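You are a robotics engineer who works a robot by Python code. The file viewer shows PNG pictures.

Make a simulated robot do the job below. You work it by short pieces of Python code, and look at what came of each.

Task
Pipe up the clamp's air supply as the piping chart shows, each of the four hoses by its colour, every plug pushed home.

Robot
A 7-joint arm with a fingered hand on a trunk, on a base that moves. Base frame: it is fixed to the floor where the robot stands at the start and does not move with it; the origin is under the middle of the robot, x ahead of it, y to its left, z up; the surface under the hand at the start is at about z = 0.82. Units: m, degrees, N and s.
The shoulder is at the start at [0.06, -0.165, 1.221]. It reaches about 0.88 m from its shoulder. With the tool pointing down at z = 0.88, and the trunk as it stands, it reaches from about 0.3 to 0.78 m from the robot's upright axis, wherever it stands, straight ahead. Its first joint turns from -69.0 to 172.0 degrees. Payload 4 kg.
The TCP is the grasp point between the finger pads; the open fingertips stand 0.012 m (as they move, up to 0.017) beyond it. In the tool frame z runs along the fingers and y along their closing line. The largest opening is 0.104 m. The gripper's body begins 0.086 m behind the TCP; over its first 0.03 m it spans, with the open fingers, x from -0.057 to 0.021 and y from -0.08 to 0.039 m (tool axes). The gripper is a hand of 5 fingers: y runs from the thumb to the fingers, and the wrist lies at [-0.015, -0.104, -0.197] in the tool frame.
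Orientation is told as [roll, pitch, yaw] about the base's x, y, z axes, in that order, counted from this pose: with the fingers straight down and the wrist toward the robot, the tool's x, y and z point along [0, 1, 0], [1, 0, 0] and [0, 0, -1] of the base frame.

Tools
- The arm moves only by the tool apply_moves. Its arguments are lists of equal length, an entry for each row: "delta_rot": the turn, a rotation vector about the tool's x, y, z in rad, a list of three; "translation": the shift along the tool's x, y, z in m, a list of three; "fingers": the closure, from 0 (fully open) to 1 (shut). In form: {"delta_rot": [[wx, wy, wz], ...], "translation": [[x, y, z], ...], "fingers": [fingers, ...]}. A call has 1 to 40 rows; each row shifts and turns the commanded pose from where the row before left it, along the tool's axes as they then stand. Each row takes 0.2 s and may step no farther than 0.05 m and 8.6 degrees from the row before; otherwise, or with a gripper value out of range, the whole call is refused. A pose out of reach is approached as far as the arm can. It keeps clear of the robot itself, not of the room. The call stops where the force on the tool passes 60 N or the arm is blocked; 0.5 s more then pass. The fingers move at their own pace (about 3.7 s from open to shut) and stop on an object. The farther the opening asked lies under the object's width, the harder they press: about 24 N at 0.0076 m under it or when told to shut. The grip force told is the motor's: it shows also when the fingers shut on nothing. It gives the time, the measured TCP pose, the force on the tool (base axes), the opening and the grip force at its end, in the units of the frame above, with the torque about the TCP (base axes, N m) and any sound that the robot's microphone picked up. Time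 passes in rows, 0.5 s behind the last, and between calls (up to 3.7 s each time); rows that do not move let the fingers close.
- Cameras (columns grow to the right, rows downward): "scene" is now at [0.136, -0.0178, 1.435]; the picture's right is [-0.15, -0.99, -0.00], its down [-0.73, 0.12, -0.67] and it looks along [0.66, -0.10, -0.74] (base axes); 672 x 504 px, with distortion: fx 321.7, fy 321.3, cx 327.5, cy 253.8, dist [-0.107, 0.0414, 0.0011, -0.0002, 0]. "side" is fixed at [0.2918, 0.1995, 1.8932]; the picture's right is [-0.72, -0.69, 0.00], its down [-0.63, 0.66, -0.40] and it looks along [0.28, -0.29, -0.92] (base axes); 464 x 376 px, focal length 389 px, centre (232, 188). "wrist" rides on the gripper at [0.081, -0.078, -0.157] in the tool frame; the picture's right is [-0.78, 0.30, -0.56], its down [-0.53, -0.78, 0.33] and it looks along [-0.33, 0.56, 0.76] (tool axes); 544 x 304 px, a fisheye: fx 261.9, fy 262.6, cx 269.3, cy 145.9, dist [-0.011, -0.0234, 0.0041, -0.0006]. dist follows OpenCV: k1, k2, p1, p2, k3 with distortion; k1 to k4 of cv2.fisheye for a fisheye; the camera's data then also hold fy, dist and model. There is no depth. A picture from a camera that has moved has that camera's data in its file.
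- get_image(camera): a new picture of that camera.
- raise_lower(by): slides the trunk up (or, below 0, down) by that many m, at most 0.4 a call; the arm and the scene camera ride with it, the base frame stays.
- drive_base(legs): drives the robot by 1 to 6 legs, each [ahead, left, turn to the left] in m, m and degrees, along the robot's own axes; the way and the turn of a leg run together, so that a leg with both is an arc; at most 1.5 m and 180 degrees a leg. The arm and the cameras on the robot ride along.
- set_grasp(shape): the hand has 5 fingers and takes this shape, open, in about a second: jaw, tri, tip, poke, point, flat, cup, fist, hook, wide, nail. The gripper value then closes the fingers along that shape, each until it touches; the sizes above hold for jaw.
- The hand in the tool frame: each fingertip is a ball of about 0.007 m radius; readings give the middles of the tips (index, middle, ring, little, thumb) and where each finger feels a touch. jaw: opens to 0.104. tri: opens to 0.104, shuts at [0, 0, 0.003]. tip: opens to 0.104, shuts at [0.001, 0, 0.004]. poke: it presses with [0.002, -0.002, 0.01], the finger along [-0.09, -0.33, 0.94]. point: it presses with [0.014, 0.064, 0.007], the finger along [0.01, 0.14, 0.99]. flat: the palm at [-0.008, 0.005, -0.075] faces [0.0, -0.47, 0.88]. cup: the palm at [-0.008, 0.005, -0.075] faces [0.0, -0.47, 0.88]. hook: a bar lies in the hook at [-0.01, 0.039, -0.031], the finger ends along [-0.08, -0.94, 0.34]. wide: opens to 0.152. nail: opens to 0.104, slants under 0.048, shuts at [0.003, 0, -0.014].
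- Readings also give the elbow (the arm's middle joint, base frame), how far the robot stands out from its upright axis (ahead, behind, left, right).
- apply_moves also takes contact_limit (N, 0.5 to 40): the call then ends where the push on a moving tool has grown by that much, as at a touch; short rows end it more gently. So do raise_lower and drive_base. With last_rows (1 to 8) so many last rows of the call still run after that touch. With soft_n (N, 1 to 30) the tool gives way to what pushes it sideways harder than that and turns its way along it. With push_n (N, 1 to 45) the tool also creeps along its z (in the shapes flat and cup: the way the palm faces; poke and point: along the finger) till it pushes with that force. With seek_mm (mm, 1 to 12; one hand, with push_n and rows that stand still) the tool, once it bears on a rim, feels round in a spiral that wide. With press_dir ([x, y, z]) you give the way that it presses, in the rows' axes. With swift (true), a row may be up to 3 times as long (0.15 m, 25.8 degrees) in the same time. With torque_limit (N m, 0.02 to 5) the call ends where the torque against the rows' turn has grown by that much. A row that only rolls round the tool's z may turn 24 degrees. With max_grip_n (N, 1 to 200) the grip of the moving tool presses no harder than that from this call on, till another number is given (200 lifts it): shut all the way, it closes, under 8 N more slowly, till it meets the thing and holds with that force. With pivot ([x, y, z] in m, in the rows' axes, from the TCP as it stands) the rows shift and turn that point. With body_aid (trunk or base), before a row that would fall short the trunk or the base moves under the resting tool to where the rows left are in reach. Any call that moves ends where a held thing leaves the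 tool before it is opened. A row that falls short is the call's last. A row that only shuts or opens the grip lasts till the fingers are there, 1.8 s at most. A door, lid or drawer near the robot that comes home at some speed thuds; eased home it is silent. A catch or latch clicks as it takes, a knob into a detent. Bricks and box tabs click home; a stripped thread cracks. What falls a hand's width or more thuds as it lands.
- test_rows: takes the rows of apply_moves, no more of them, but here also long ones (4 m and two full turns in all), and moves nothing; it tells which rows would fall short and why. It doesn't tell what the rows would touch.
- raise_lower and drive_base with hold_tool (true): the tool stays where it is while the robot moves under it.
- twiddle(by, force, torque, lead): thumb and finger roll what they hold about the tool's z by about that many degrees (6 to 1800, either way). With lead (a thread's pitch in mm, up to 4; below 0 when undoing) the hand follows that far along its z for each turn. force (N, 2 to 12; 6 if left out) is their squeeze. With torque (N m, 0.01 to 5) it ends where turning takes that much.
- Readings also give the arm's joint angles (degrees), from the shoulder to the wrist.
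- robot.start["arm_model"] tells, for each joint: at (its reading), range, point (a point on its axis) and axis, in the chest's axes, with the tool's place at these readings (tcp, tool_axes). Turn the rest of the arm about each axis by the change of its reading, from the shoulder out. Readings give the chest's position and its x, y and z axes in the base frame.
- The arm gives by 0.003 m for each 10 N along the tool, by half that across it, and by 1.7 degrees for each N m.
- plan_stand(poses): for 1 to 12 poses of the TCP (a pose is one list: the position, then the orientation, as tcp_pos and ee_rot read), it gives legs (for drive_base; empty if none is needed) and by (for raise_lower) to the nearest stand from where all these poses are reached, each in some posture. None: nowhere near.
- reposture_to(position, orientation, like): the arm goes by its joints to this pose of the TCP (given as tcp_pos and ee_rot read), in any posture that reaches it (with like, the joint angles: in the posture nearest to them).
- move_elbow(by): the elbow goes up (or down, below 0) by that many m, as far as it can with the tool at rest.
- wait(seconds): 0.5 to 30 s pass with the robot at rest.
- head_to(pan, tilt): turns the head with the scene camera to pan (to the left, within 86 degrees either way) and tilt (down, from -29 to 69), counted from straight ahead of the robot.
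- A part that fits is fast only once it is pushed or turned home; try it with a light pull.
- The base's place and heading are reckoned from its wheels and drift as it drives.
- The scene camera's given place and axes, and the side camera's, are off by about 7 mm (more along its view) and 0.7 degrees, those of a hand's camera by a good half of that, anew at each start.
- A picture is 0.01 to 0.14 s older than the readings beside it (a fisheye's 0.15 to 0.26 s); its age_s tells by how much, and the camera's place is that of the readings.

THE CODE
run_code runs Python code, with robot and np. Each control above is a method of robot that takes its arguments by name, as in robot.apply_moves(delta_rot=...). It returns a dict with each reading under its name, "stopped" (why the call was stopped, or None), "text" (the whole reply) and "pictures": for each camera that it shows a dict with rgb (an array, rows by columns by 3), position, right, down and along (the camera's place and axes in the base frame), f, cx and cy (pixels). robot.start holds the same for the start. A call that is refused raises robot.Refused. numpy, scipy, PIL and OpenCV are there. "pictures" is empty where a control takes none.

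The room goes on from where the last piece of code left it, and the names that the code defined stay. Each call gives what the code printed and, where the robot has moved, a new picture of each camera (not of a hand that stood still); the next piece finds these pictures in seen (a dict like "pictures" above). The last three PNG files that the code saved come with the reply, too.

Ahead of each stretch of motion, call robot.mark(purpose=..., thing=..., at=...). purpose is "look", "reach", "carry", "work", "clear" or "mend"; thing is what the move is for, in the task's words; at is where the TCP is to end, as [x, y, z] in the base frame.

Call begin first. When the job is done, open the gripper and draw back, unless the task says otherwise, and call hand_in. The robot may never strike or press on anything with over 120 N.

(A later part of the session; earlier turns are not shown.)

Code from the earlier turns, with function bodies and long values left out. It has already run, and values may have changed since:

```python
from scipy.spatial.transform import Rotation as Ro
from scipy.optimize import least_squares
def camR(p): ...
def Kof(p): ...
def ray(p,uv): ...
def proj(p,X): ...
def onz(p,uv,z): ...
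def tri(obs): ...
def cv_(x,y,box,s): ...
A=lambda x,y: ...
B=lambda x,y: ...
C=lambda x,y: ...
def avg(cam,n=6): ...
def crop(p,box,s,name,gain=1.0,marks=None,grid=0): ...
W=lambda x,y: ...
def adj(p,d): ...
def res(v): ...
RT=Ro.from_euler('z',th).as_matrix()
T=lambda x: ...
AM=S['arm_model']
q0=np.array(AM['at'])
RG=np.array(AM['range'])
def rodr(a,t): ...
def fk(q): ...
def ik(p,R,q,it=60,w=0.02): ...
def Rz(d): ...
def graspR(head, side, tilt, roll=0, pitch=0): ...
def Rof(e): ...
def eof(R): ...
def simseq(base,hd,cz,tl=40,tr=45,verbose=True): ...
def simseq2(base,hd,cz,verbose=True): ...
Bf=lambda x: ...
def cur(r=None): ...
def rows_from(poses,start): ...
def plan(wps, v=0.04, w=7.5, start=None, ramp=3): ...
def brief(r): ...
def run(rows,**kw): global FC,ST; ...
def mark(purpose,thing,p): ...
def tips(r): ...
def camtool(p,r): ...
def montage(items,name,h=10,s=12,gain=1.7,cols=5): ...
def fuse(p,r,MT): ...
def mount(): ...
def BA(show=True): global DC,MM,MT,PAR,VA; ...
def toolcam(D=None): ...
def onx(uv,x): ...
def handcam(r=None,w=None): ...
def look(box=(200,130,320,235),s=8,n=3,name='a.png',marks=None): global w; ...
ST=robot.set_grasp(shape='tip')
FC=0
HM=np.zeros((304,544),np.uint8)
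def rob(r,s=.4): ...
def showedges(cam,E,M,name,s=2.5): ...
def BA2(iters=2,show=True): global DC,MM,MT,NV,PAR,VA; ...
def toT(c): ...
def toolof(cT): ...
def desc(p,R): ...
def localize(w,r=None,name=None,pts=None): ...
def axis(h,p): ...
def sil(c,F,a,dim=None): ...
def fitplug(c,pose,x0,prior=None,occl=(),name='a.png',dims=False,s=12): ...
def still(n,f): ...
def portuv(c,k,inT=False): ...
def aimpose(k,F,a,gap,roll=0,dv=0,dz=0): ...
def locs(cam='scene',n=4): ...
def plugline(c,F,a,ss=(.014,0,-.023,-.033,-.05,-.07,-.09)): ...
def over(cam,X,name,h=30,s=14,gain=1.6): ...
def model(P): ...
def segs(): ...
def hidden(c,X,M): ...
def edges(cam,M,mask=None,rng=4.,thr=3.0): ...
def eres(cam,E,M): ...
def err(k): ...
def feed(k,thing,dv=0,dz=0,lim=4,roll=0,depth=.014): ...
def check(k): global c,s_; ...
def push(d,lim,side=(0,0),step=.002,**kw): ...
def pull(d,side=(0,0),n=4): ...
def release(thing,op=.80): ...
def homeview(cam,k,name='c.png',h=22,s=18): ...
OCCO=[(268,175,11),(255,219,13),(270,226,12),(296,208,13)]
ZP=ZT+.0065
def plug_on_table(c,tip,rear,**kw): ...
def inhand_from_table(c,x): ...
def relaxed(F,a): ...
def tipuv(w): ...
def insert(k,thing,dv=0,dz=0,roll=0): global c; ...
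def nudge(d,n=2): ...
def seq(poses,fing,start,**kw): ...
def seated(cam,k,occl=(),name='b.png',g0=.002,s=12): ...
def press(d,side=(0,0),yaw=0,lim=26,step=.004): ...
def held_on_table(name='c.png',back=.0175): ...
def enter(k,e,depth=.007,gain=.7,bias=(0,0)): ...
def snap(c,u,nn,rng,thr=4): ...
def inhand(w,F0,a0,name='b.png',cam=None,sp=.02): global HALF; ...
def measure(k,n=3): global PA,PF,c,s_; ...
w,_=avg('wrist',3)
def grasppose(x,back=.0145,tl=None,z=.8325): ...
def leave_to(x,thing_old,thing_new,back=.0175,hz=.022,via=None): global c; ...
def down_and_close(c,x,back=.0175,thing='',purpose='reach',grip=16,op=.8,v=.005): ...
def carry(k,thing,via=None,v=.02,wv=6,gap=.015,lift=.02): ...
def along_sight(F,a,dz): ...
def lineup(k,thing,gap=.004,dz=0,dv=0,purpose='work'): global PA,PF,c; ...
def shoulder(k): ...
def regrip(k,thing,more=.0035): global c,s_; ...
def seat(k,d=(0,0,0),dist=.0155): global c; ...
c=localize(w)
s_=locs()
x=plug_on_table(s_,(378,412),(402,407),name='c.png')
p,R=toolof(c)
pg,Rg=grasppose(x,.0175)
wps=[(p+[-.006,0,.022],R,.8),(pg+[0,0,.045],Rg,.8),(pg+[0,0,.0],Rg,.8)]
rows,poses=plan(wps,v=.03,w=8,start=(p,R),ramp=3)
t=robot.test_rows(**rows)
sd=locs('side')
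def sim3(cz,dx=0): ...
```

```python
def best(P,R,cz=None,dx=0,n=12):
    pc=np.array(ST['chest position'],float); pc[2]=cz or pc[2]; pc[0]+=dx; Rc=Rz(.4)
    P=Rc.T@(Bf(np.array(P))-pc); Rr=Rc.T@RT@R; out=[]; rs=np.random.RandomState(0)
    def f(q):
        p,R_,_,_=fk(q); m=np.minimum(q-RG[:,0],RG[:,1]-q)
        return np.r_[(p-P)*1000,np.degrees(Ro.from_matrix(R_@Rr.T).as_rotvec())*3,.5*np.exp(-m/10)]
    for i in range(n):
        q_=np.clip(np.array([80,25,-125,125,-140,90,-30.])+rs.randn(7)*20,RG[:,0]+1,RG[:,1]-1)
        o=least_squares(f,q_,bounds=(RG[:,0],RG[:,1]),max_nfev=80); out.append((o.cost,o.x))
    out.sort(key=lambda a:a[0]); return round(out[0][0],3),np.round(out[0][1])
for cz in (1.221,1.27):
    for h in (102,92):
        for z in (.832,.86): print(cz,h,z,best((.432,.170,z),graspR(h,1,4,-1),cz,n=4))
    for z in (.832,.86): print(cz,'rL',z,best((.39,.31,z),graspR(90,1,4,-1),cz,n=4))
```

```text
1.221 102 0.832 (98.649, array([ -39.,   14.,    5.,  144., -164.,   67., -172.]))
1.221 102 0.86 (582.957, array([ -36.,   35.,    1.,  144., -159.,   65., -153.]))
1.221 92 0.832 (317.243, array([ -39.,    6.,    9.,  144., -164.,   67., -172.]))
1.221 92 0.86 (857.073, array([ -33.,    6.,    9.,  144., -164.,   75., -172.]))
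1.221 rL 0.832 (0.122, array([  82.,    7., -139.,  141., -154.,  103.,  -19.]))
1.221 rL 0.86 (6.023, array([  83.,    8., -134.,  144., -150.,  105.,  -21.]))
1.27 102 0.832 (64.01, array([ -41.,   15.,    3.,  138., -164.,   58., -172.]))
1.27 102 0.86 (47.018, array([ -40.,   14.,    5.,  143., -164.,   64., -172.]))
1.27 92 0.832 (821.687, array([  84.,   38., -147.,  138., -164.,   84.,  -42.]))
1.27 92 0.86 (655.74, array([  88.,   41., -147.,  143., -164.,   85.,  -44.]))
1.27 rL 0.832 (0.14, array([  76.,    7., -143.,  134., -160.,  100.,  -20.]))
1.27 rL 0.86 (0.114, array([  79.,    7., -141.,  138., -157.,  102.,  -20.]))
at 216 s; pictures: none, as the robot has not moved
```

```python
print(q0,[ (j['range']) for j in AM['joints']] if 'joints' in AM else AM)
def best(P,R,cz=None,d=(0,0),hd=0,q_=None):
    pc=np.array(ST['chest position'],float); pc[2]=cz or pc[2]; pc=pc+RT@np.array([d[0],d[1],0]); Rc=Rz(.4+hd)
    P=Rc.T@(Bf(np.array(P))-pc); Rr=Rc.T@RT@R
    def f(q):
        p,R_,_,_=fk(q); m=np.minimum(q-RG[:,0],RG[:,1]-q)
        return np.r_[(p-P)*1000,np.degrees(Ro.from_matrix(R_@Rr.T).as_rotvec())*3,.5*np.exp(-m/10)]
    o=least_squares(f,np.array([80,25,-125,125,-140,90,-30.]) if q_ is None else q_,bounds=(RG[:,0],RG[:,1]),max_nfev=80)
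    return round(o.cost,3),np.round(o.x),round(np.minimum(o.x-RG[:,0],RG[:,1]-o.x).min())
rs=np.random.RandomState(1); sols=[]
for i in range(25):
    s=best((.432,.170,.84),graspR(102,1,4,-1),q_=RG[:,0]+(RG[:,1]-RG[:,0])*rs.uniform(.1,.9,7))
    if s[0]<5: print(s)
for d,hd in [((0,-.1),0),((0,-.2),0),((-.08,-.1),0),((0,0),-20),((0,0),-35),((-.1,0),0)]:
    print(d,hd,best((.432,.170,.832),graspR(102,1,4,-1),d=d,hd=hd),best((.432,.170,.87),graspR(102,1,4,-1),d=d,hd=hd))
for tl in (-10,15,25): print('tilt',tl,best((.432,.170,.832),graspR(102,1,tl,-1)))
```

```text
[  62.49   68.44  -23.58  124.73 -104.42  103.76 -138.06] {'at': [62.49, 68.44, -23.58, 124.73, -104.42, 103.76, -138.06], 'range': [[-66.0, 170.0], [-23.0, 147.0], [-147.0, 147.0], [2.0, 144.0], [-164.0, 164.0], [-115.0, 115.0], [-172.0, 172.0]], 'point': [[0.0579, -0.0908, 0.0003], [0.0579, -0.1608, 0.0006], [0.0911, -0.2557, -0.0164], [0.1838, -0.4742, -0.043], [0.242, -0.4209, 0.0253], [0.3361, -0.2789, 0.1606], [0.3693, -0.2792, 0.1168]], 'axis': [[0.0, -1.0, 0.0035], [-0.4603, -0.0031, -0.8877], [0.3262, -0.9306, -0.166], [-0.5726, -0.3342, 0.7486], [0.4323, 0.6528, 0.6221], [-0.5321, 0.7416, -0.4086], [0.6043, -0.0054, -0.7968]], 'slides': [False, False, False, False, False, False, False], 'tcp': [0.4412, -0.2652, -0.0364], 'tool_axes': [[0.0005, 1.0, -0.0063], [1.0, -0.0005, 0.0031], [0.0031, -0.0063, -1.0]]}
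(0, -0.1) 0 (61.712, array([  92.,   19., -147.,  143., -164.,   86.,  -34.]), 0) (266.812, array([  79.,   37., -127.,  144., -164.,   90.,  -59.]), 0)
(0, -0.2) 0 (0.046, array([  88.,    8., -135.,  133., -155.,   88.,  -35.]), 9) (0.048, array([  91.,   10., -130.,  138., -150.,   89.,  -38.]), 6)
(-0.08, -0.1) 0 (17.621, array([  94.,   34., -142.,  134., -164.,   70.,  -51.]), 0) (0.136, array([  87.,   46., -127.,  139., -162.,   74.,  -66.]), 2)
(0, 0) -20 (57.564, array([ -12.,   34.,  -27.,  140., -164.,   73., -155.]), 0) (28.376, array([  14.,   51.,  -53.,  144., -164.,   76., -128.]), 0)
(0, 0) -35 (5.478, array([  32.,   41.,  -76.,  134., -164.,   70., -129.]), 0) (0.113, array([  48.,   42.,  -87.,  139., -161.,   73., -118.]), 3)
(-0.1, 0) 0 (0.121, array([ -15.,   43.,  -13.,  135., -163.,   69., -140.]), 1) (0.113, array([  27.,   74.,  -62.,  139., -161.,   63., -104.]), 3)
tilt -10 (252.407, array([  87.,   35., -147.,  144., -164.,   94.,  -54.]), 0)
tilt 15 (0.149, array([ -43.,   28.,    6.,  144., -155.,   58., -157.]), 0)
tilt 25 (0.059, array([ -48.,   41.,    8.,  140., -143.,   43., -149.]), 4)
at 216 s; pictures: none, as the robot has not moved
```

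```python
import time
print('chest T',T(ST['chest position']))
S_=[('bL',(.432,.170,.832),102),('bLh',(.432,.170,.868),102),('A',(.72,.158,.862),-10),('Ah',(.665,.158,.866),0),('bR',(.46,-.25,.832),-75),('DOWN',(.72,-.127,.862),-10),('DOWNh',(.665,-.127,.866),0),
        ('rL',(.39,.31,.832),90),('rLh',(.39,.31,.868),90),('B',(.72,.117,.862),-10),('rR',(.42,-.15,.832),-80),('rRh',(.42,-.15,.868),-80),('UP',(.72,-.027,.862),-10)]
t0=time.time(); res_=[]
for d,hd,cz in [((0,-.2),0,1.221),((-.03,-.17),0,1.221),((-.05,-.17),0,1.221),((-.05,-.15),0,1.2),((-.03,-.17),-15,1.221),((0,-.17),-20,1.221),((-.03,-.2),0,1.221)]:
    o=[(n,)+best(P,graspR(h,1,4,-1),cz,d,hd,q_=np.array([80,25,-125,125,-140,90,-30.]) if h>50 else np.array([80,40,-110,90,-105,95,-10.])) for n,P,h in S_]
    print(d,hd,cz,[(a[0],a[3] if a[1]<1 else -1) for a in o])
    pc=np.array(ST['chest position'],float); pc[2]=cz; pc=pc+RT@np.array([d[0],d[1],0])
    print('    min elbow v',min(T(Rz(.4+hd)@fk(a[2])[2][3]+pc)[1] for a in o).round(3))
print(time.time()-t0)
```

```text
chest T [0.1282 0.2726 1.2209]
(0, -0.2) 0 1.221 [('bL', 9), ('bLh', 7), ('A', 16), ('Ah', 18), ('bR', 22), ('DOWN', 22), ('DOWNh', 22), ('rL', 11), ('rLh', 10), ('B', 17), ('rR', 24), ('rRh', 20), ('UP', 21)]
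    min elbow v -0.382
(-0.03, -0.17) 0 1.221 [('bL', 5), ('bLh', 6), ('A', 16), ('Ah', 19), ('bR', 21), ('DOWN', 24), ('DOWNh', 23), ('rL', 16), ('rLh', 15), ('B', 18), ('rR', 26), ('rRh', 22), ('UP', 22)]
    min elbow v -0.349
(-0.05, -0.17) 0 1.221 [('bL', 5), ('bLh', 8), ('A', 16), ('Ah', 18), ('bR', 21), ('DOWN', 25), ('DOWNh', 24), ('rL', 18), ('rLh', 17), ('B', 18), ('rR', 25), ('rRh', 22), ('UP', 22)]
    min elbow v -0.34
(-0.05, -0.15) 0 1.2 [('bL', 4), ('bLh', 3), ('A', 16), ('Ah', 18), ('bR', 18), ('DOWN', 24), ('DOWNh', 23), ('rL', 17), ('rLh', 17), ('B', 18), ('rR', 23), ('rRh', 19), ('UP', 22)]
    min elbow v -0.329
(-0.03, -0.17) -15 1.221 [('bL', 8), ('bLh', 12), ('A', -1), ('Ah', 9), ('bR', 22), ('DOWN', 25), ('DOWNh', 25), ('rL', 9), ('rLh', 8), ('B', 2), ('rR', 25), ('rRh', 23), ('UP', 21)]
    min elbow v -0.342
(0, -0.17) -20 1.221 [('bL', 8), ('bLh', 11), ('A', -1), ('Ah', 6), ('bR', 22), ('DOWN', 24), ('DOWNh', 24), ('rL', 5), ('rLh', 4), ('B', 2), ('rR', 25), ('rRh', 24), ('UP', 20)]
    min elbow v -0.352
(-0.03, -0.2) 0 1.221 [('bL', 9), ('bLh', 9), ('A', 13), ('Ah', 18), ('bR', 22), ('DOWN', 23), ('DOWNh', 23), ('rL', 14), ('rLh', 13), ('B', 17), ('rR', 27), ('rRh', 24), ('UP', 22)]
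    min elbow v -0.37
6.434929370880127
at 216 s; pictures: none, as the robot has not moved
```

```python
p,R=toolof(c)
release('white hose plug in valve P')
rows,poses=plan([(p+[-.006,0,.022],R,.8),(np.array([.662,.198,.895]),graspR(0,1,5,0),.8)],v=.02,w=6,start=(p,R),ramp=2); rows['fingers']=[.8]*len(poses)
mark('clear','white hose plug in valve P',[.662,.198,.895]); run(rows)
w,_=avg('wrist',3); c=localize(w); homeview(c,'P','b.png',h=45,s=10); s_=locs(); homeview(s_,'P','c.png'); c_pre=c
d=Rz(-ST['robot x, y, heading'][2])@Bf([-.025,-.19,0]); print(d)
mark('reach','blue hose, first plug',grasppose(x,.0175)[0])
r=robot.drive_base(legs=[[float(d[0]),float(d[1]),0]],hold_tool=True); ST=r; brief(r); print(r['robot x, y, heading'])
```

```text
stopped: None | T [0.7153 0.2041 0.8606] head -16.1 pitch 6.0 roll 0.4 F [-0.6 -0.4  0.3]
  clock: 218.2 | mean force: [0.54, -0.67, -0.89] | wrist_torque: [0.01, -0.02, -0.02] | grip_width: 0.0212 | gripper_force: 0.0 | fingertips: [[0.0001, 0.0186, 0.0048], [-0.0086, -0.0039, -0.0503], [-0.0242, -0.0055, -0.0587], [-0.0367, -0.0097, -0.0634], [-0.0013, -0.0178, 0.0035]] | joint angles: [87.2, 22.3, -115.5, 73.1, -97.5, 98.7, -9.0] | elbow: [0.5517, -0.0252, 1.1983] | joints allow a turn about the tool's z of: [190.0, -150.0] | chest position: [0.1727, 0.2465, 1.2215]
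stopped: None | T [0.6591 0.1965 0.8984] head -0.1 pitch 4.8 roll 0.2 F [-1.  -0.5 -0.1]
  clock: 219.8 | wrist_torque: [0.0, 0.0, 0.0] | grip_width: 0.0213 | gripper_force: 0.1 | fingertips: [[0.0001, 0.0186, 0.0048], [-0.0096, -0.0037, -0.047], [-0.025, -0.0072, -0.055], [-0.037, -0.0079, -0.0616], [-0.0001, -0.0177, 0.0031]] | joint angles: [93.7, 30.4, -116.9, 96.8, -102.0, 99.9, -10.4] | elbow: [0.5321, -0.0711, 1.2339] | joints allow a turn about the tool's z of: [200.0, -130.0] | chest position: [0.1723, 0.2463, 1.2215]
seen pose [0.6599 0.1963 0.8978] head -0.1 pitch 4.8 roll 0.2 edges 180 inl 153 n [-0.4  0.4 -0.3  0.4 -0.5  0.5]
[-0.0604 -0.1819  0.    ]
stopped: None | T [0.6608 0.1931 0.8982] head -0.3 pitch 4.8 roll 0.1 F [ 0.1 -0.8 -0.3]
  clock: 224.2 | wrist_torque: [-0.01, 0.03, -0.01] | grip_width: 0.0213 | gripper_force: 0.0 | fingertips: [[0.0001, 0.0186, 0.0048], [-0.0096, -0.0037, -0.047], [-0.025, -0.0072, -0.055], [-0.037, -0.0079, -0.0616], [-0.0001, -0.0177, 0.0031]] | joint angles: [87.7, -0.8, -111.1, 61.5, -96.6, 104.5, -15.6] | elbow: [0.5094, -0.0803, 1.197] | chest position: [0.1129, 0.0626, 1.2213]
[0.1114, 0.0621, -0.1]
at 224 s; pictures: scene, wrist, side, b.png, c.png
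```

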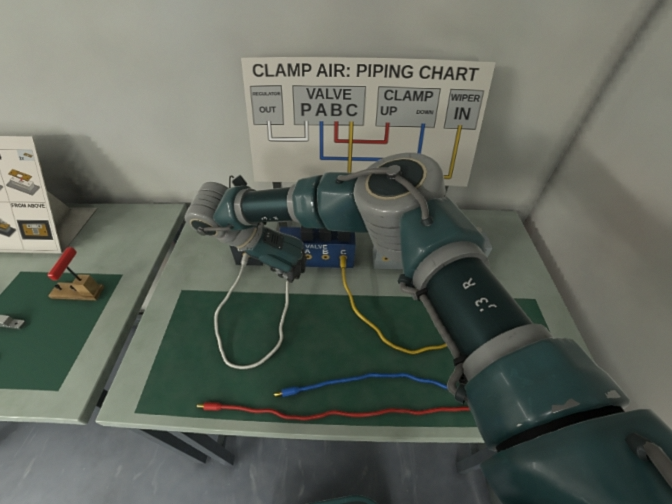

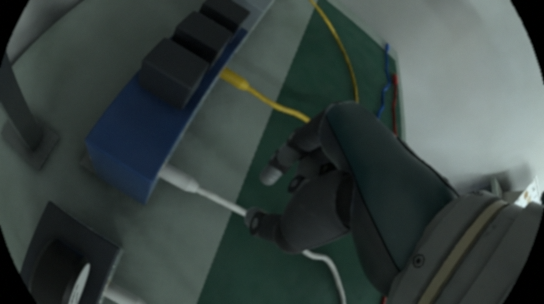

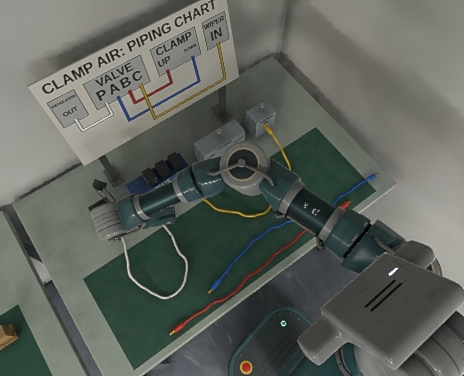

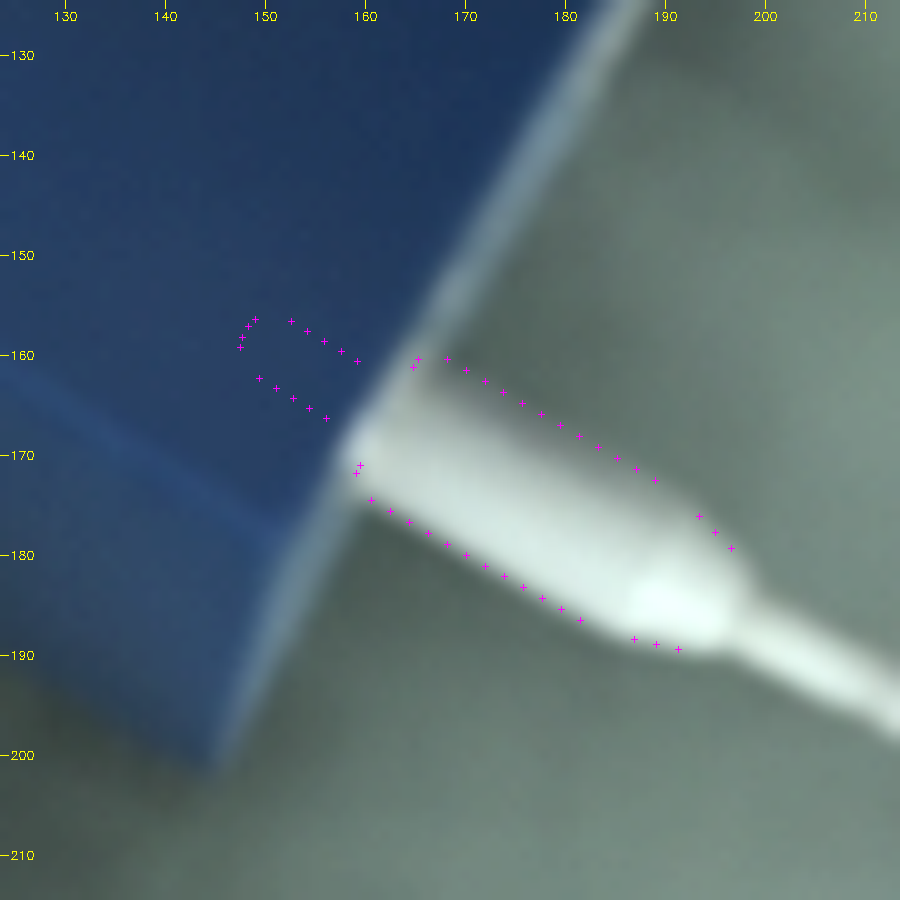

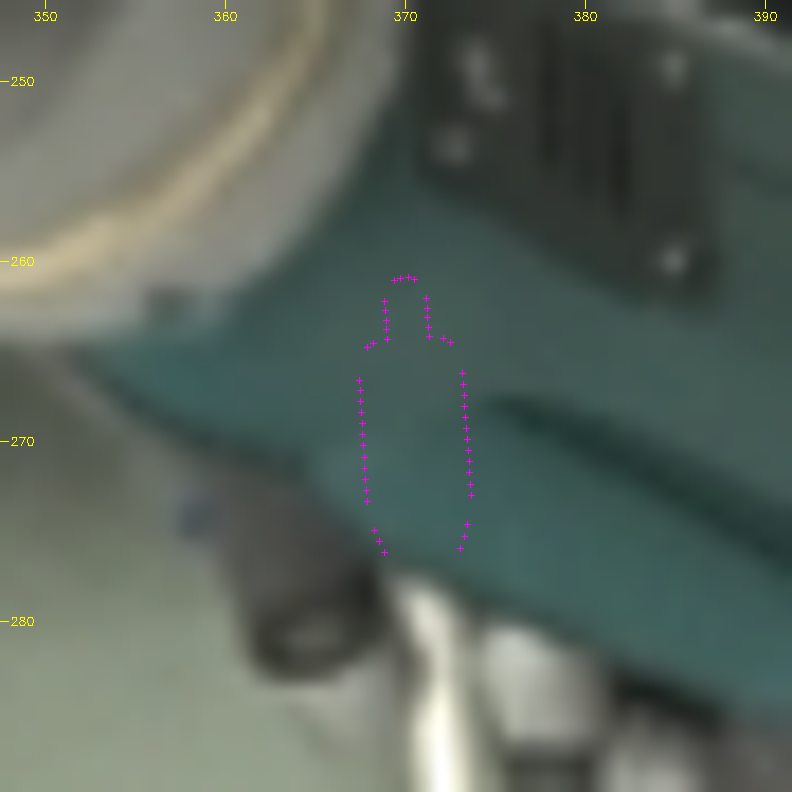

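```python
ODO=np.zeros(3); CO=Bf([.70,.15,0])
def odoR(o): return Rz(np.degrees(o[2]))
def odoP(x,o): return odoR(o)@(np.array(x,float)-CO)+CO+[o[0],o[1],0]
def fixcam(p,o):
    q=dict(p); q['position']=odoP(p['position'],o); q['right'],q['down'],q['along']=(odoR(o)@camR(p)).T; return q
def fixr(r,o):
    q=dict(r); q['tcp_pos']=odoP(r['tcp_pos'],o); q['ee_rot']=[r['ee_rot'][0],r['ee_rot'][1],r['ee_rot'][2]+np.degrees(o[2])]; return q
wr_,rr_=avg('wrist',4); sr_,_=avg('scene',4); STraw=ST
o=np.zeros(3); nw=np.zeros(6); ns=np.zeros(6)
for it,rng in enumerate((9,6,4,3,2.5)):
    cw=lambda o,n:adj(fuse(fixcam(wr_,o),fixr(STraw,o),MT),DC[2]+n); cs=lambda o,n:adj(fixcam(sr_,o),DC[0]+n)
    Ew=edges(cw(o,nw),MM,HM,rng=rng,thr=4); Es=edges(cs(o,ns),MM,None,rng=max(2,rng/2),thr=7)
    sg=(2,1.2,.6,.4,.4)[it]
    f=lambda z:np.r_[.6*rob(eres(cw(z[:3],z[3:9]),Ew,MM),sg),.6*rob(eres(cs(z[:3],z[9:]),Es,MM),sg*.75),z[3:9]/np.array([.0008]*3+[.002]*3),z[9:]/np.array([.001]*3+[.002]*3)]
    z=least_squares(f,np.r_[o,nw,ns],x_scale=.001).x; o,nw,ns=z[:3],z[3:9],z[9:]
    print((o*1000).round(2),(nw*1000).round(1),(ns*1000).round(1),len(Ew),(np.abs(eres(cw(o,nw),Ew,MM))<.4).sum(),len(Es),(np.abs(eres(cs(o,ns),Es,MM))<.4).sum())
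showedges(cw(o,nw),Ew,MM,'a.png'); homeview(toT(cw(o,nw)),'P','b.png',h=45,s=10);
```

```text
[ 0.05  2.35 -1.35] [ 0.2  0.1 -0.1 -0.1  0.9 -0.1] [ 0.1 -0.2  0.2  0.4  0.2 -0. ] 237 136 311 226
[ 0.29  2.43 -1.07] [ 0.3  0.1 -0.1  0.1  1.4 -0.2] [ 0.  -0.2  0.3  0.2  0.1 -0.1] 249 157 288 241
[ 0.5   2.44 -1.07] [ 0.2  0.1  0.   0.3  1.8 -0.2] [ 0.  -0.2  0.3 -0.1  0.1 -0.2] 243 166 274 248
[ 0.58  2.44 -1.01] [ 0.2  0.1  0.1  0.5  1.8 -0.1] [-0.  -0.3  0.3 -0.3  0.1 -0.2] 202 167 274 247
[ 0.58  2.45 -0.99] [ 0.2  0.1  0.1  0.5  1.8 -0.1] [-0.  -0.3  0.3 -0.3  0.1 -0.2] 192 167 274 247
at 224 s; pictures: a.png, b.png
```

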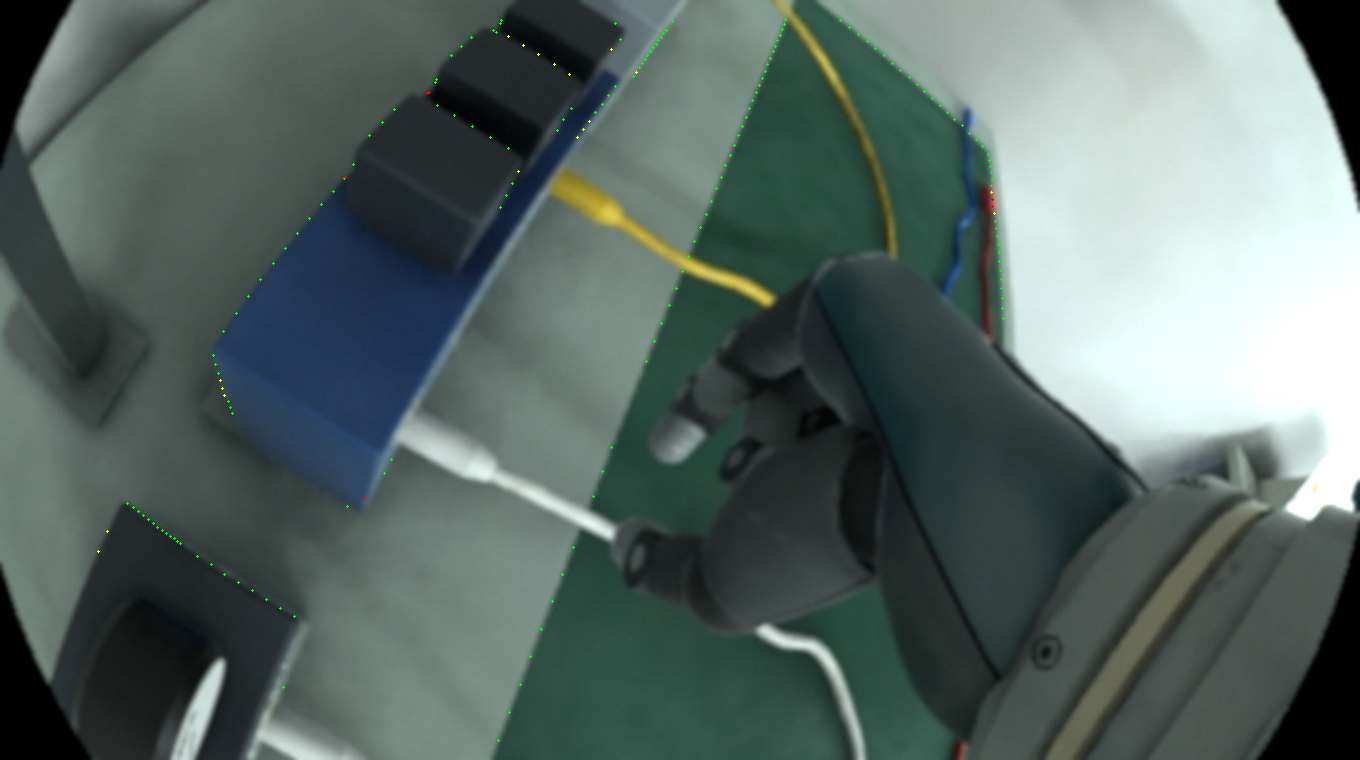

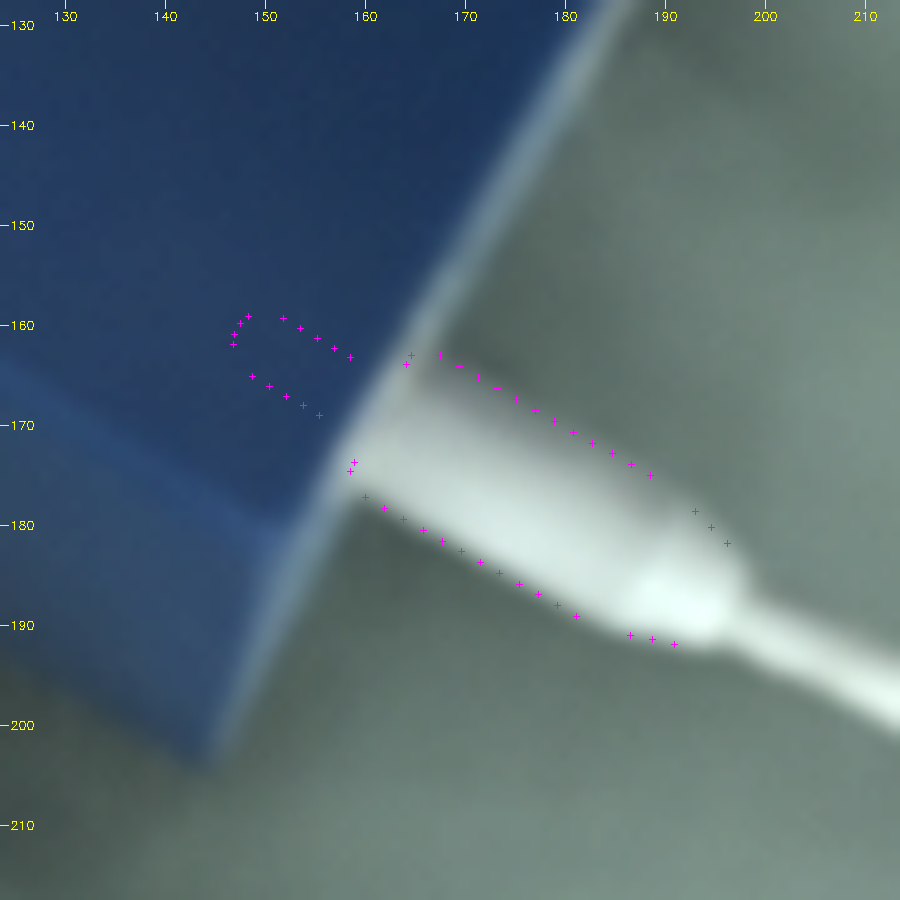

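```python
ODO=o.copy(); ST=fixr(STraw,ODO)
avg_raw=avg
def avg(cam,n=6):
    p,r=avg_raw(cam,n)
    return (p if cam=='side' else fixcam(p,ODO)),r
def run(rows,**kw):
    global ST,FC
    n=len(rows['fingers'])
    for i in range(0,n,40):
        r=fixr(robot.apply_moves(**{k:v[i:i+40] for k,v in rows.items()},**kw),ODO); ST=r; FC=rows['fingers'][min(i+40,n)-1]
        if r['stopped']: break
    brief(r); return r
w,_=avg('wrist',2); c=localize(w); s_=locs()
t_=proj(s_,np.array([x[0],x[1],ZP])+.014*axis(x[2],0)); r_=proj(s_,np.array([x[0],x[1],ZP])-.033*axis(x[2],0))
x=plug_on_table(s_,t_,r_,name='c.png')
def go_over(x,thing,back=.0175,hz=.022,via=None):
    global c
    p,R=toolof(c); pg,Rg=grasppose(x,back)
    rows,poses=plan((via or [])+[(pg+[0,0,hz+.014],Rg,.8),(pg+[0,0,hz],Rg,.8)],v=.03,w=7.5,start=(p,R),ramp=3); rows['fingers']=[.8]*len(poses)
    t=robot.test_rows(**rows)['text']; print(len(poses),t.split('\n')[0])
    if not t.startswith('every row'): return False
    mark('reach',thing,pg); run(rows)
    look((170,130,330,260),6); c=localize(w); return True
go_over(x,'blue hose, first plug')
```

```text
seen pose [0.6606 0.1947 0.898 ] head -0.5 pitch 4.7 roll 0.0 edges 193 inl 170 n [ 0.3  0.1  0.   0.6  1.8 -0.1]
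plug front u,v,head [  0.4271   0.1879 100.3978]
16 every row is in reach
stopped: None | T [0.4326 0.1691 0.8534] head 100.4 pitch 4.1 roll -1.0 F [-0.3 -0.3  0.4]
  clock: 227.8 | wrist_torque: [0.04, 0.02, -0.02] | grip_width: 0.0213 | gripper_force: 0.0 | fingertips: [[0.0001, 0.0186, 0.0048], [-0.0096, -0.0037, -0.047], [-0.025, -0.0072, -0.055], [-0.037, -0.0079, -0.0616], [-0.0001, -0.0177, 0.0031]] | joint angles: [90.3, 14.3, -131.0, 134.4, -152.4, 85.8, -41.5] | elbow: [0.5009, -0.1687, 1.2086] | joints allow a turn about the tool's z of: [310.0, -10.0] | chest position: [0.1119, 0.0607, 1.2202]
seen pose [0.4319 0.1709 0.8536] head 100.6 pitch 4.1 roll -1.0 edges 233 inl 184 n [-0.9 -0.7 -0.5  2.8 -1.2 -3.4]
at 228 s; pictures: scene, wrist, side, c.png, a.png
```

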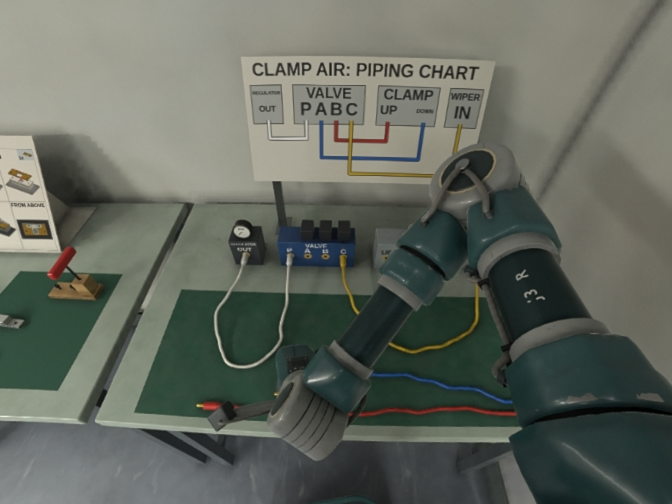

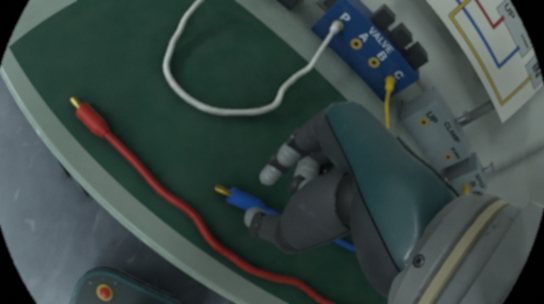

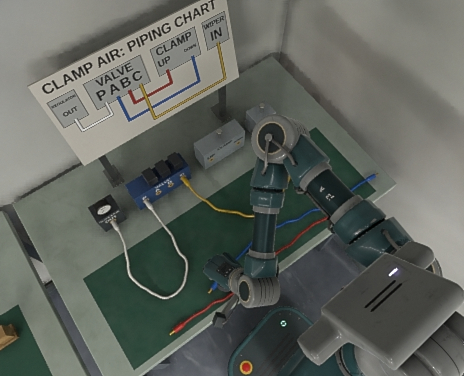

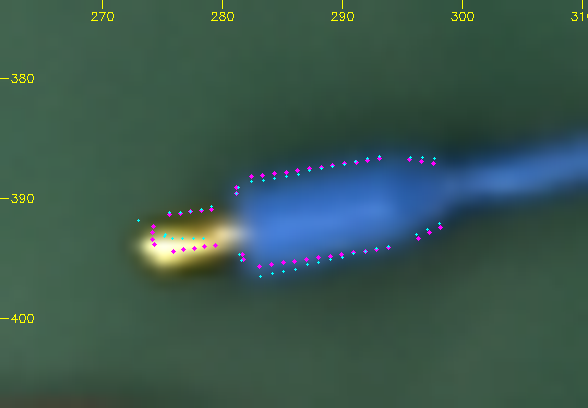

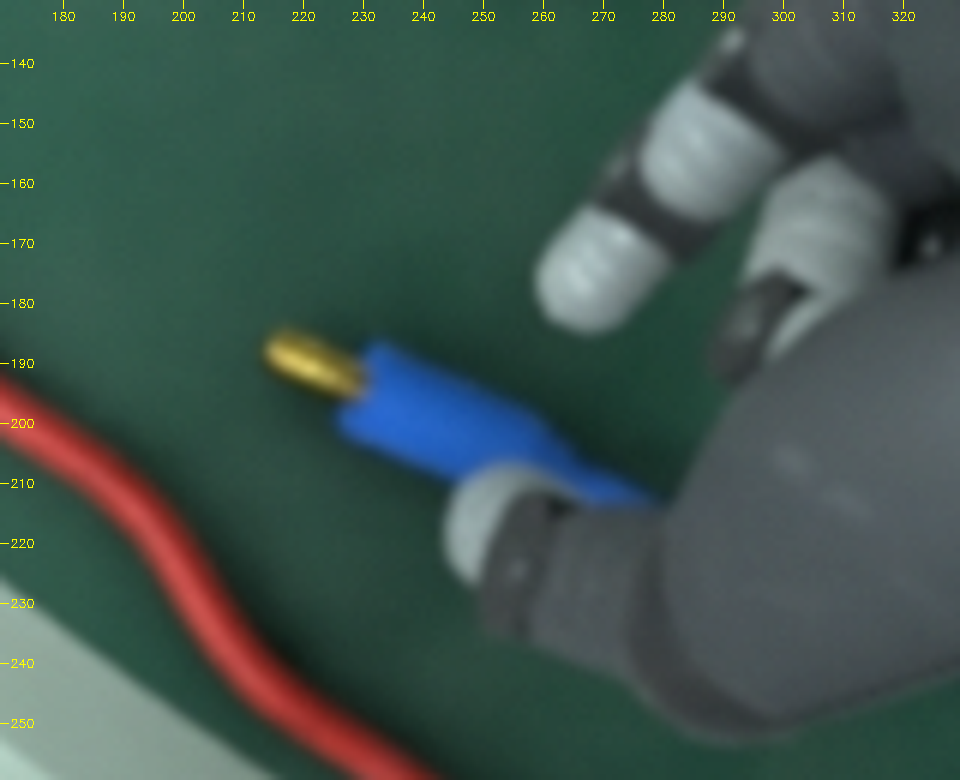

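```python
def down_and_close(c,x,back=.0175,thing='',purpose='reach',grip=15,op=.8,v=.005):
    pg,Rg=grasppose(x,back); st=toolof(c); mark(purpose,thing,pg)
    wps=[]
    if st[0][2]>.848: wps.append((pg+[0,0,.012],Rg,op))
    wps+=[(pg+[0,0,.0012],Rg,op)]
    rows,_=plan(wps,v=v,w=3,start=st,ramp=1)
    dn=(Rg.T@[0,0,-.0012])
    for i in range(4): rows['translation'].append(dn.tolist()); rows['delta_rot'].append([0,0,0]); rows['fingers'].append(op)
    r=run(rows,contact_limit=5)
    if r['tcp_pos'][2]<.8352:
        k=np.clip((7-r['contact_force'][2])/2.,0,3.4)/1.2
        run(still(1,1.),max_grip_n=2.5)
        run(dict(delta_rot=[[0,0,0]]*2,translation=[(k/2*dn).tolist()]*2,fingers=[1.,1.]))
        run(still(1,1.),max_grip_n=grip); return True
    print('STOPPED HIGH, not closing'); return False
x=plug_on_table(c,(213.5,187),(263,208),occl=OCCO,name='b.png')
if down_and_close(c,x,.0185,'blue hose, first plug'):
    look((190,140,320,250),7,n=2); c=localize(w); PF0,PA0=held_on_table(back=.0185)
```

```text
plug front u,v,head [  0.4257   0.1882 104.7244]
stopped: stopped in row 8: the force on the tool changed by as much as was asked; the commanded pose now lies on the row's line, as far along as the tool got | T [0.432  0.1693 0.8324] head 104.9 pitch 4.2 roll -0.9 F [-0.5  0.1  0.8]
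  clock: 230.2 | wrist_torque: [0.0, 0.04, 0.02] | grip_width: 0.0218 | gripper_force: 0.0 | fingertips: [[0.0001, 0.0186, 0.0048], [-0.0096, -0.0037, -0.047], [-0.025, -0.0072, -0.055], [-0.037, -0.0079, -0.0616], [-0.0001, -0.0177, 0.0031]] | touch: [-, -, -, -, [0.0028, -0.0216, 0.0124]] | joint angles: [88.9, 14.6, -134.5, 132.3, -157.9, 81.5, -43.5] | elbow: [0.5014, -0.1725, 1.1996] | joints allow a turn about the tool's z of: [320.0, -10.0] | chest position: [0.1118, 0.0619, 1.2196] | stopped in row 8: the force on the tool changed by as much as was asked; the commanded pose now lies on the row's line, as far along as the tool got
stopped: None | T [0.4321 0.1695 0.8326] head 104.9 pitch 4.2 roll -1.0 F [-0.3  1.   2. ]
  clock: 231.5 | mean force: [-0.25, -0.2, 1.18] | wrist_torque: [0.01, 0.0, -0.03] | grip_width: 0.0066 | gripper_force: 2.5 | fingertips: [[0.0005, 0.0102, 0.0045], [-0.0086, -0.0035, -0.0509], [-0.0252, -0.0078, -0.0591], [-0.0364, -0.0079, -0.0653], [0.0001, -0.0129, 0.0029]] | touch: [[0.0017, 0.0045, 0.0053], -, -, -, [0.001, -0.0087, 0.0059]] | joint angles: [88.8, 14.6, -134.5, 132.4, -158.0, 81.5, -43.5] | elbow: [0.5014, -0.1725, 1.1996] | joints allow a turn about the tool's z of: [320.0, -10.0] | chest position: [0.1119, 0.062, 1.2196]
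stopped: None | T [0.4316 0.1695 0.8325] head 104.8 pitch 4.3 roll -0.9 F [-0.5 -1.2 10.1]
  clock: 232.2 | wrist_torque: [0.02, 0.03, 0.0] | grip_width: 0.0062 | gripper_force: 2.7 | fingertips: [[0.0011, 0.0115, 0.0051], [-0.0098, -0.0035, -0.0522], [-0.0252, -0.0078, -0.0591], [-0.0366, -0.0071, -0.0658], [0.0001, -0.0129, 0.0029]] | touch: [[0.0024, 0.0077, 0.0086], -, -, -, [0.0021, -0.0116, 0.0083]] | joint angles: [88.7, 14.6, -134.6, 132.3, -158.2, 81.6, -43.4] | elbow: [0.5014, -0.1725, 1.1996] | joints allow a turn about the tool's z of: [320.0, -10.0] | chest position: [0.1113, 0.0618, 1.2198]
stopped: None | T [0.4308 0.1721 0.8317] head 105.0 pitch 4.4 roll -1.0 F [-0.6  2.2  6.6]
  clock: 232.8 | mean force: [-0.36, -0.43, 7.72] | wrist_torque: [-0.04, 0.04, -0.03] | grip_width: 0.0055 | gripper_force: 15.1 | fingertips: [[0.0048, 0.0089, 0.0043], [-0.0092, -0.0026, -0.0549], [-0.0262, -0.0062, -0.0623], [-0.037, -0.0072, -0.0671], [-0.0033, -0.0111, 0.002]] | touch: [[0.0022, 0.0051, 0.0052], -, -, -, [-0.0009, -0.0075, 0.0053]] | joint angles: [88.7, 14.5, -134.5, 132.2, -158.1, 81.4, -43.4] | elbow: [0.5038, -0.1743, 1.1975] | joints allow a turn about the tool's z of: [320.0, -10.0] | chest position: [0.1105, 0.063, 1.2198]
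seen pose [0.4312 0.1711 0.8315] head 105.0 pitch 4.3 roll -1.0 edges 224 inl 169 n [ 0.4  0.5  0.1  0.1  0.6 -0.6]
plug front u,v,head [  0.4249   0.1899 111.721 ]
in hand: front [ 0.0194 -0.0013  0.006 ] axis [ 0.9903 -0.1185  0.0728] at x=0 [0.     0.001  0.0046]
at 233 s; pictures: scene, wrist, side, b.png, a.png, c.png
```

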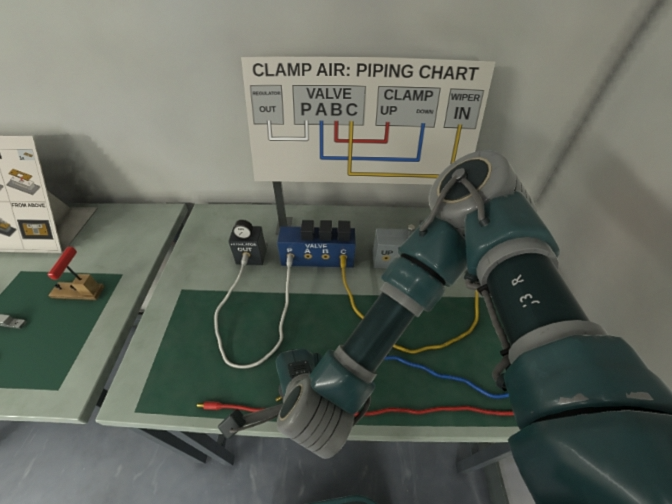

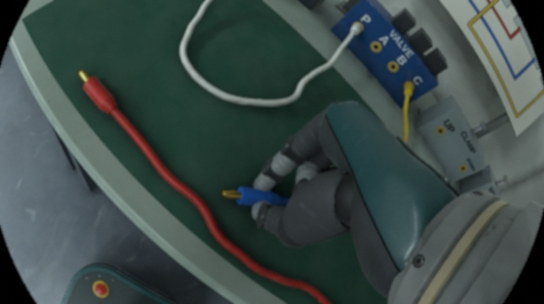

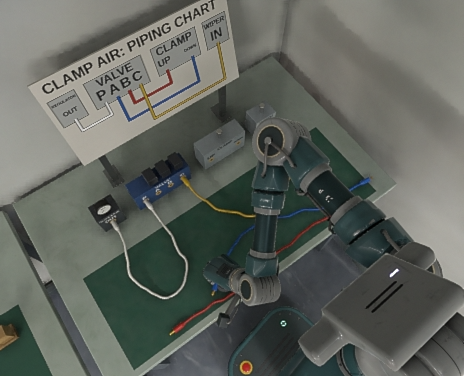

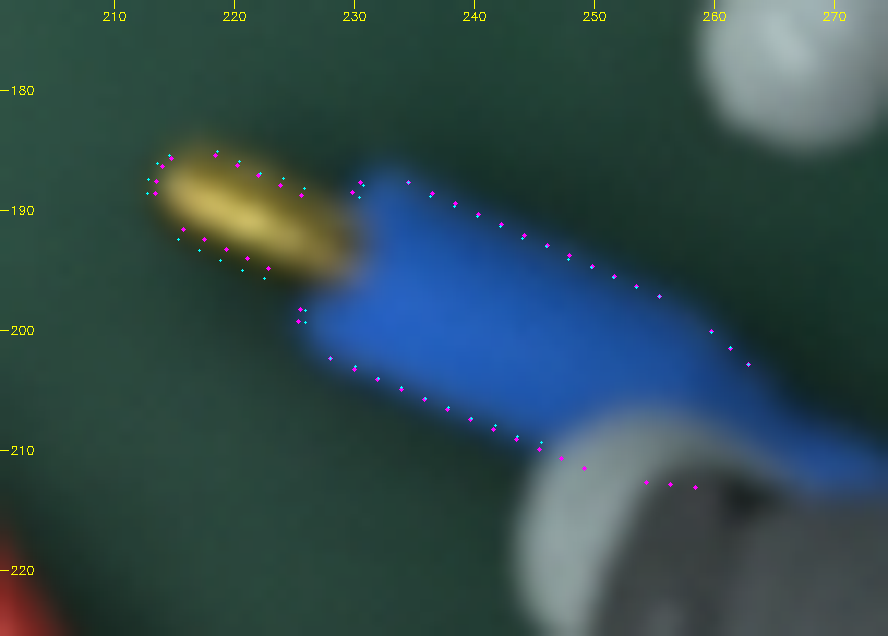

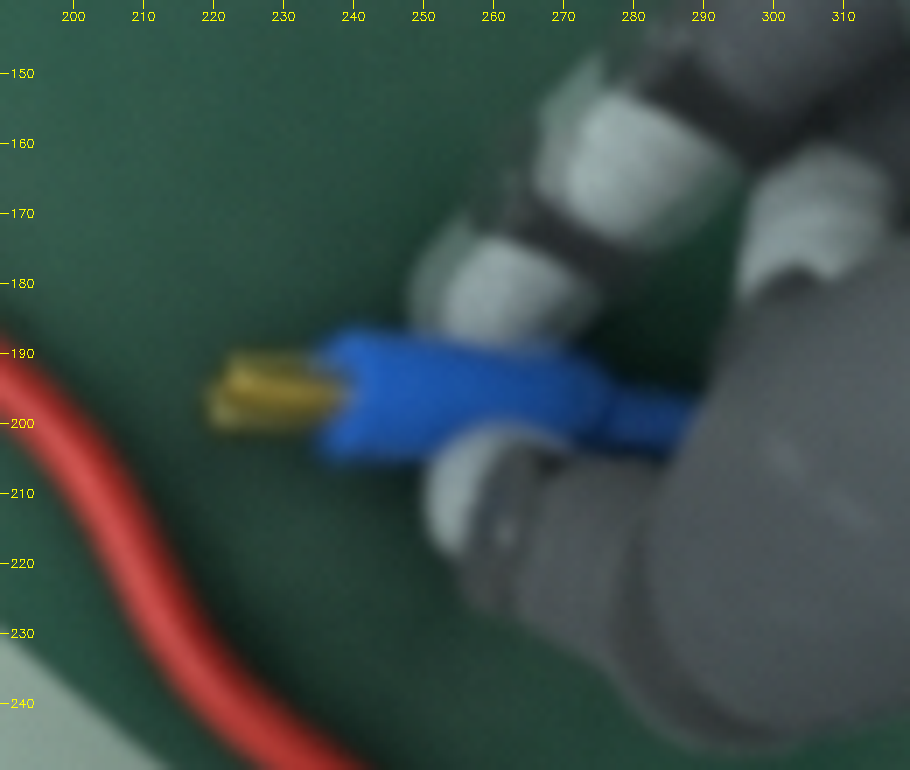

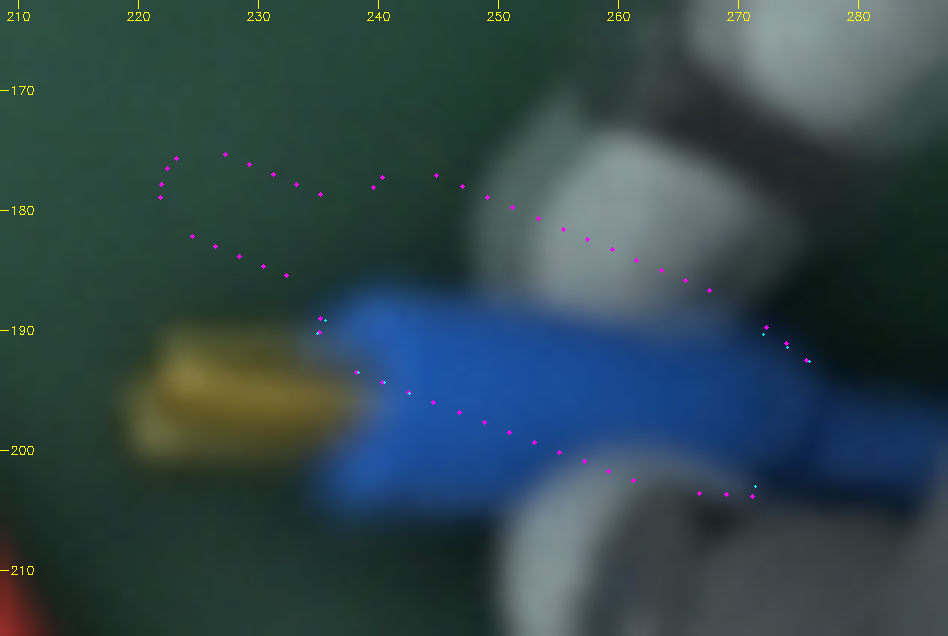

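```python
p,R=toolof(c); mark('carry','blue hose plug to valve A',T(MM['A'])+[-.046,-.002,.005])
PA0=R.T@axis(105,0); G=np.array([0,-.002,.0047]); PF0=G+.0185*PA0
nudge([(.0003,0,.004),(.001,.0005,.008)])
look((190,140,320,250),7,n=1); c=localize(w); PF,PA=inhand(w,PF0,PA0)
```

```text
stopped: None | T [0.432  0.1698 0.838 ] head 104.9 pitch 4.2 roll -0.8 F [-0.5 -0.4  0. ]
  clock: 234.1 | wrist_torque: [0.02, -0.01, 0.06] | grip_width: 0.0049 | gripper_force: 15.0 | fingertips: [[0.0009, 0.0085, 0.0038], [-0.0091, -0.0023, -0.0581], [-0.0253, -0.0048, -0.0649], [-0.0365, -0.0052, -0.0703], [0.0012, -0.0137, 0.0029]] | touch: [[0.0026, 0.0048, 0.0054], -, -, -, [0.002, -0.0079, 0.0051]] | joint angles: [89.4, 14.7, -134.1, 133.0, -157.3, 81.7, -43.7] | elbow: [0.5012, -0.1732, 1.2022] | joints allow a turn about the tool's z of: [320.0, -10.0] | chest position: [0.1117, 0.0619, 1.22]
seen pose [0.4316 0.1699 0.8371] head 104.9 pitch 4.2 roll -0.8 edges 223 inl 173 n [ 0.3  0.6  0.4  0.3 -0.9 -0.4]
shift mm [ 2.16 -1.27  0.3 ] pitch/yaw deg [-0.3  3.5] front [ 0.0206 -0.0021  0.0067] axis [0.995  0.0588 0.0813] tip [ 0.0345 -0.0012  0.0078]
at 234 s; pictures: scene, wrist, side, a.png, b.png
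```

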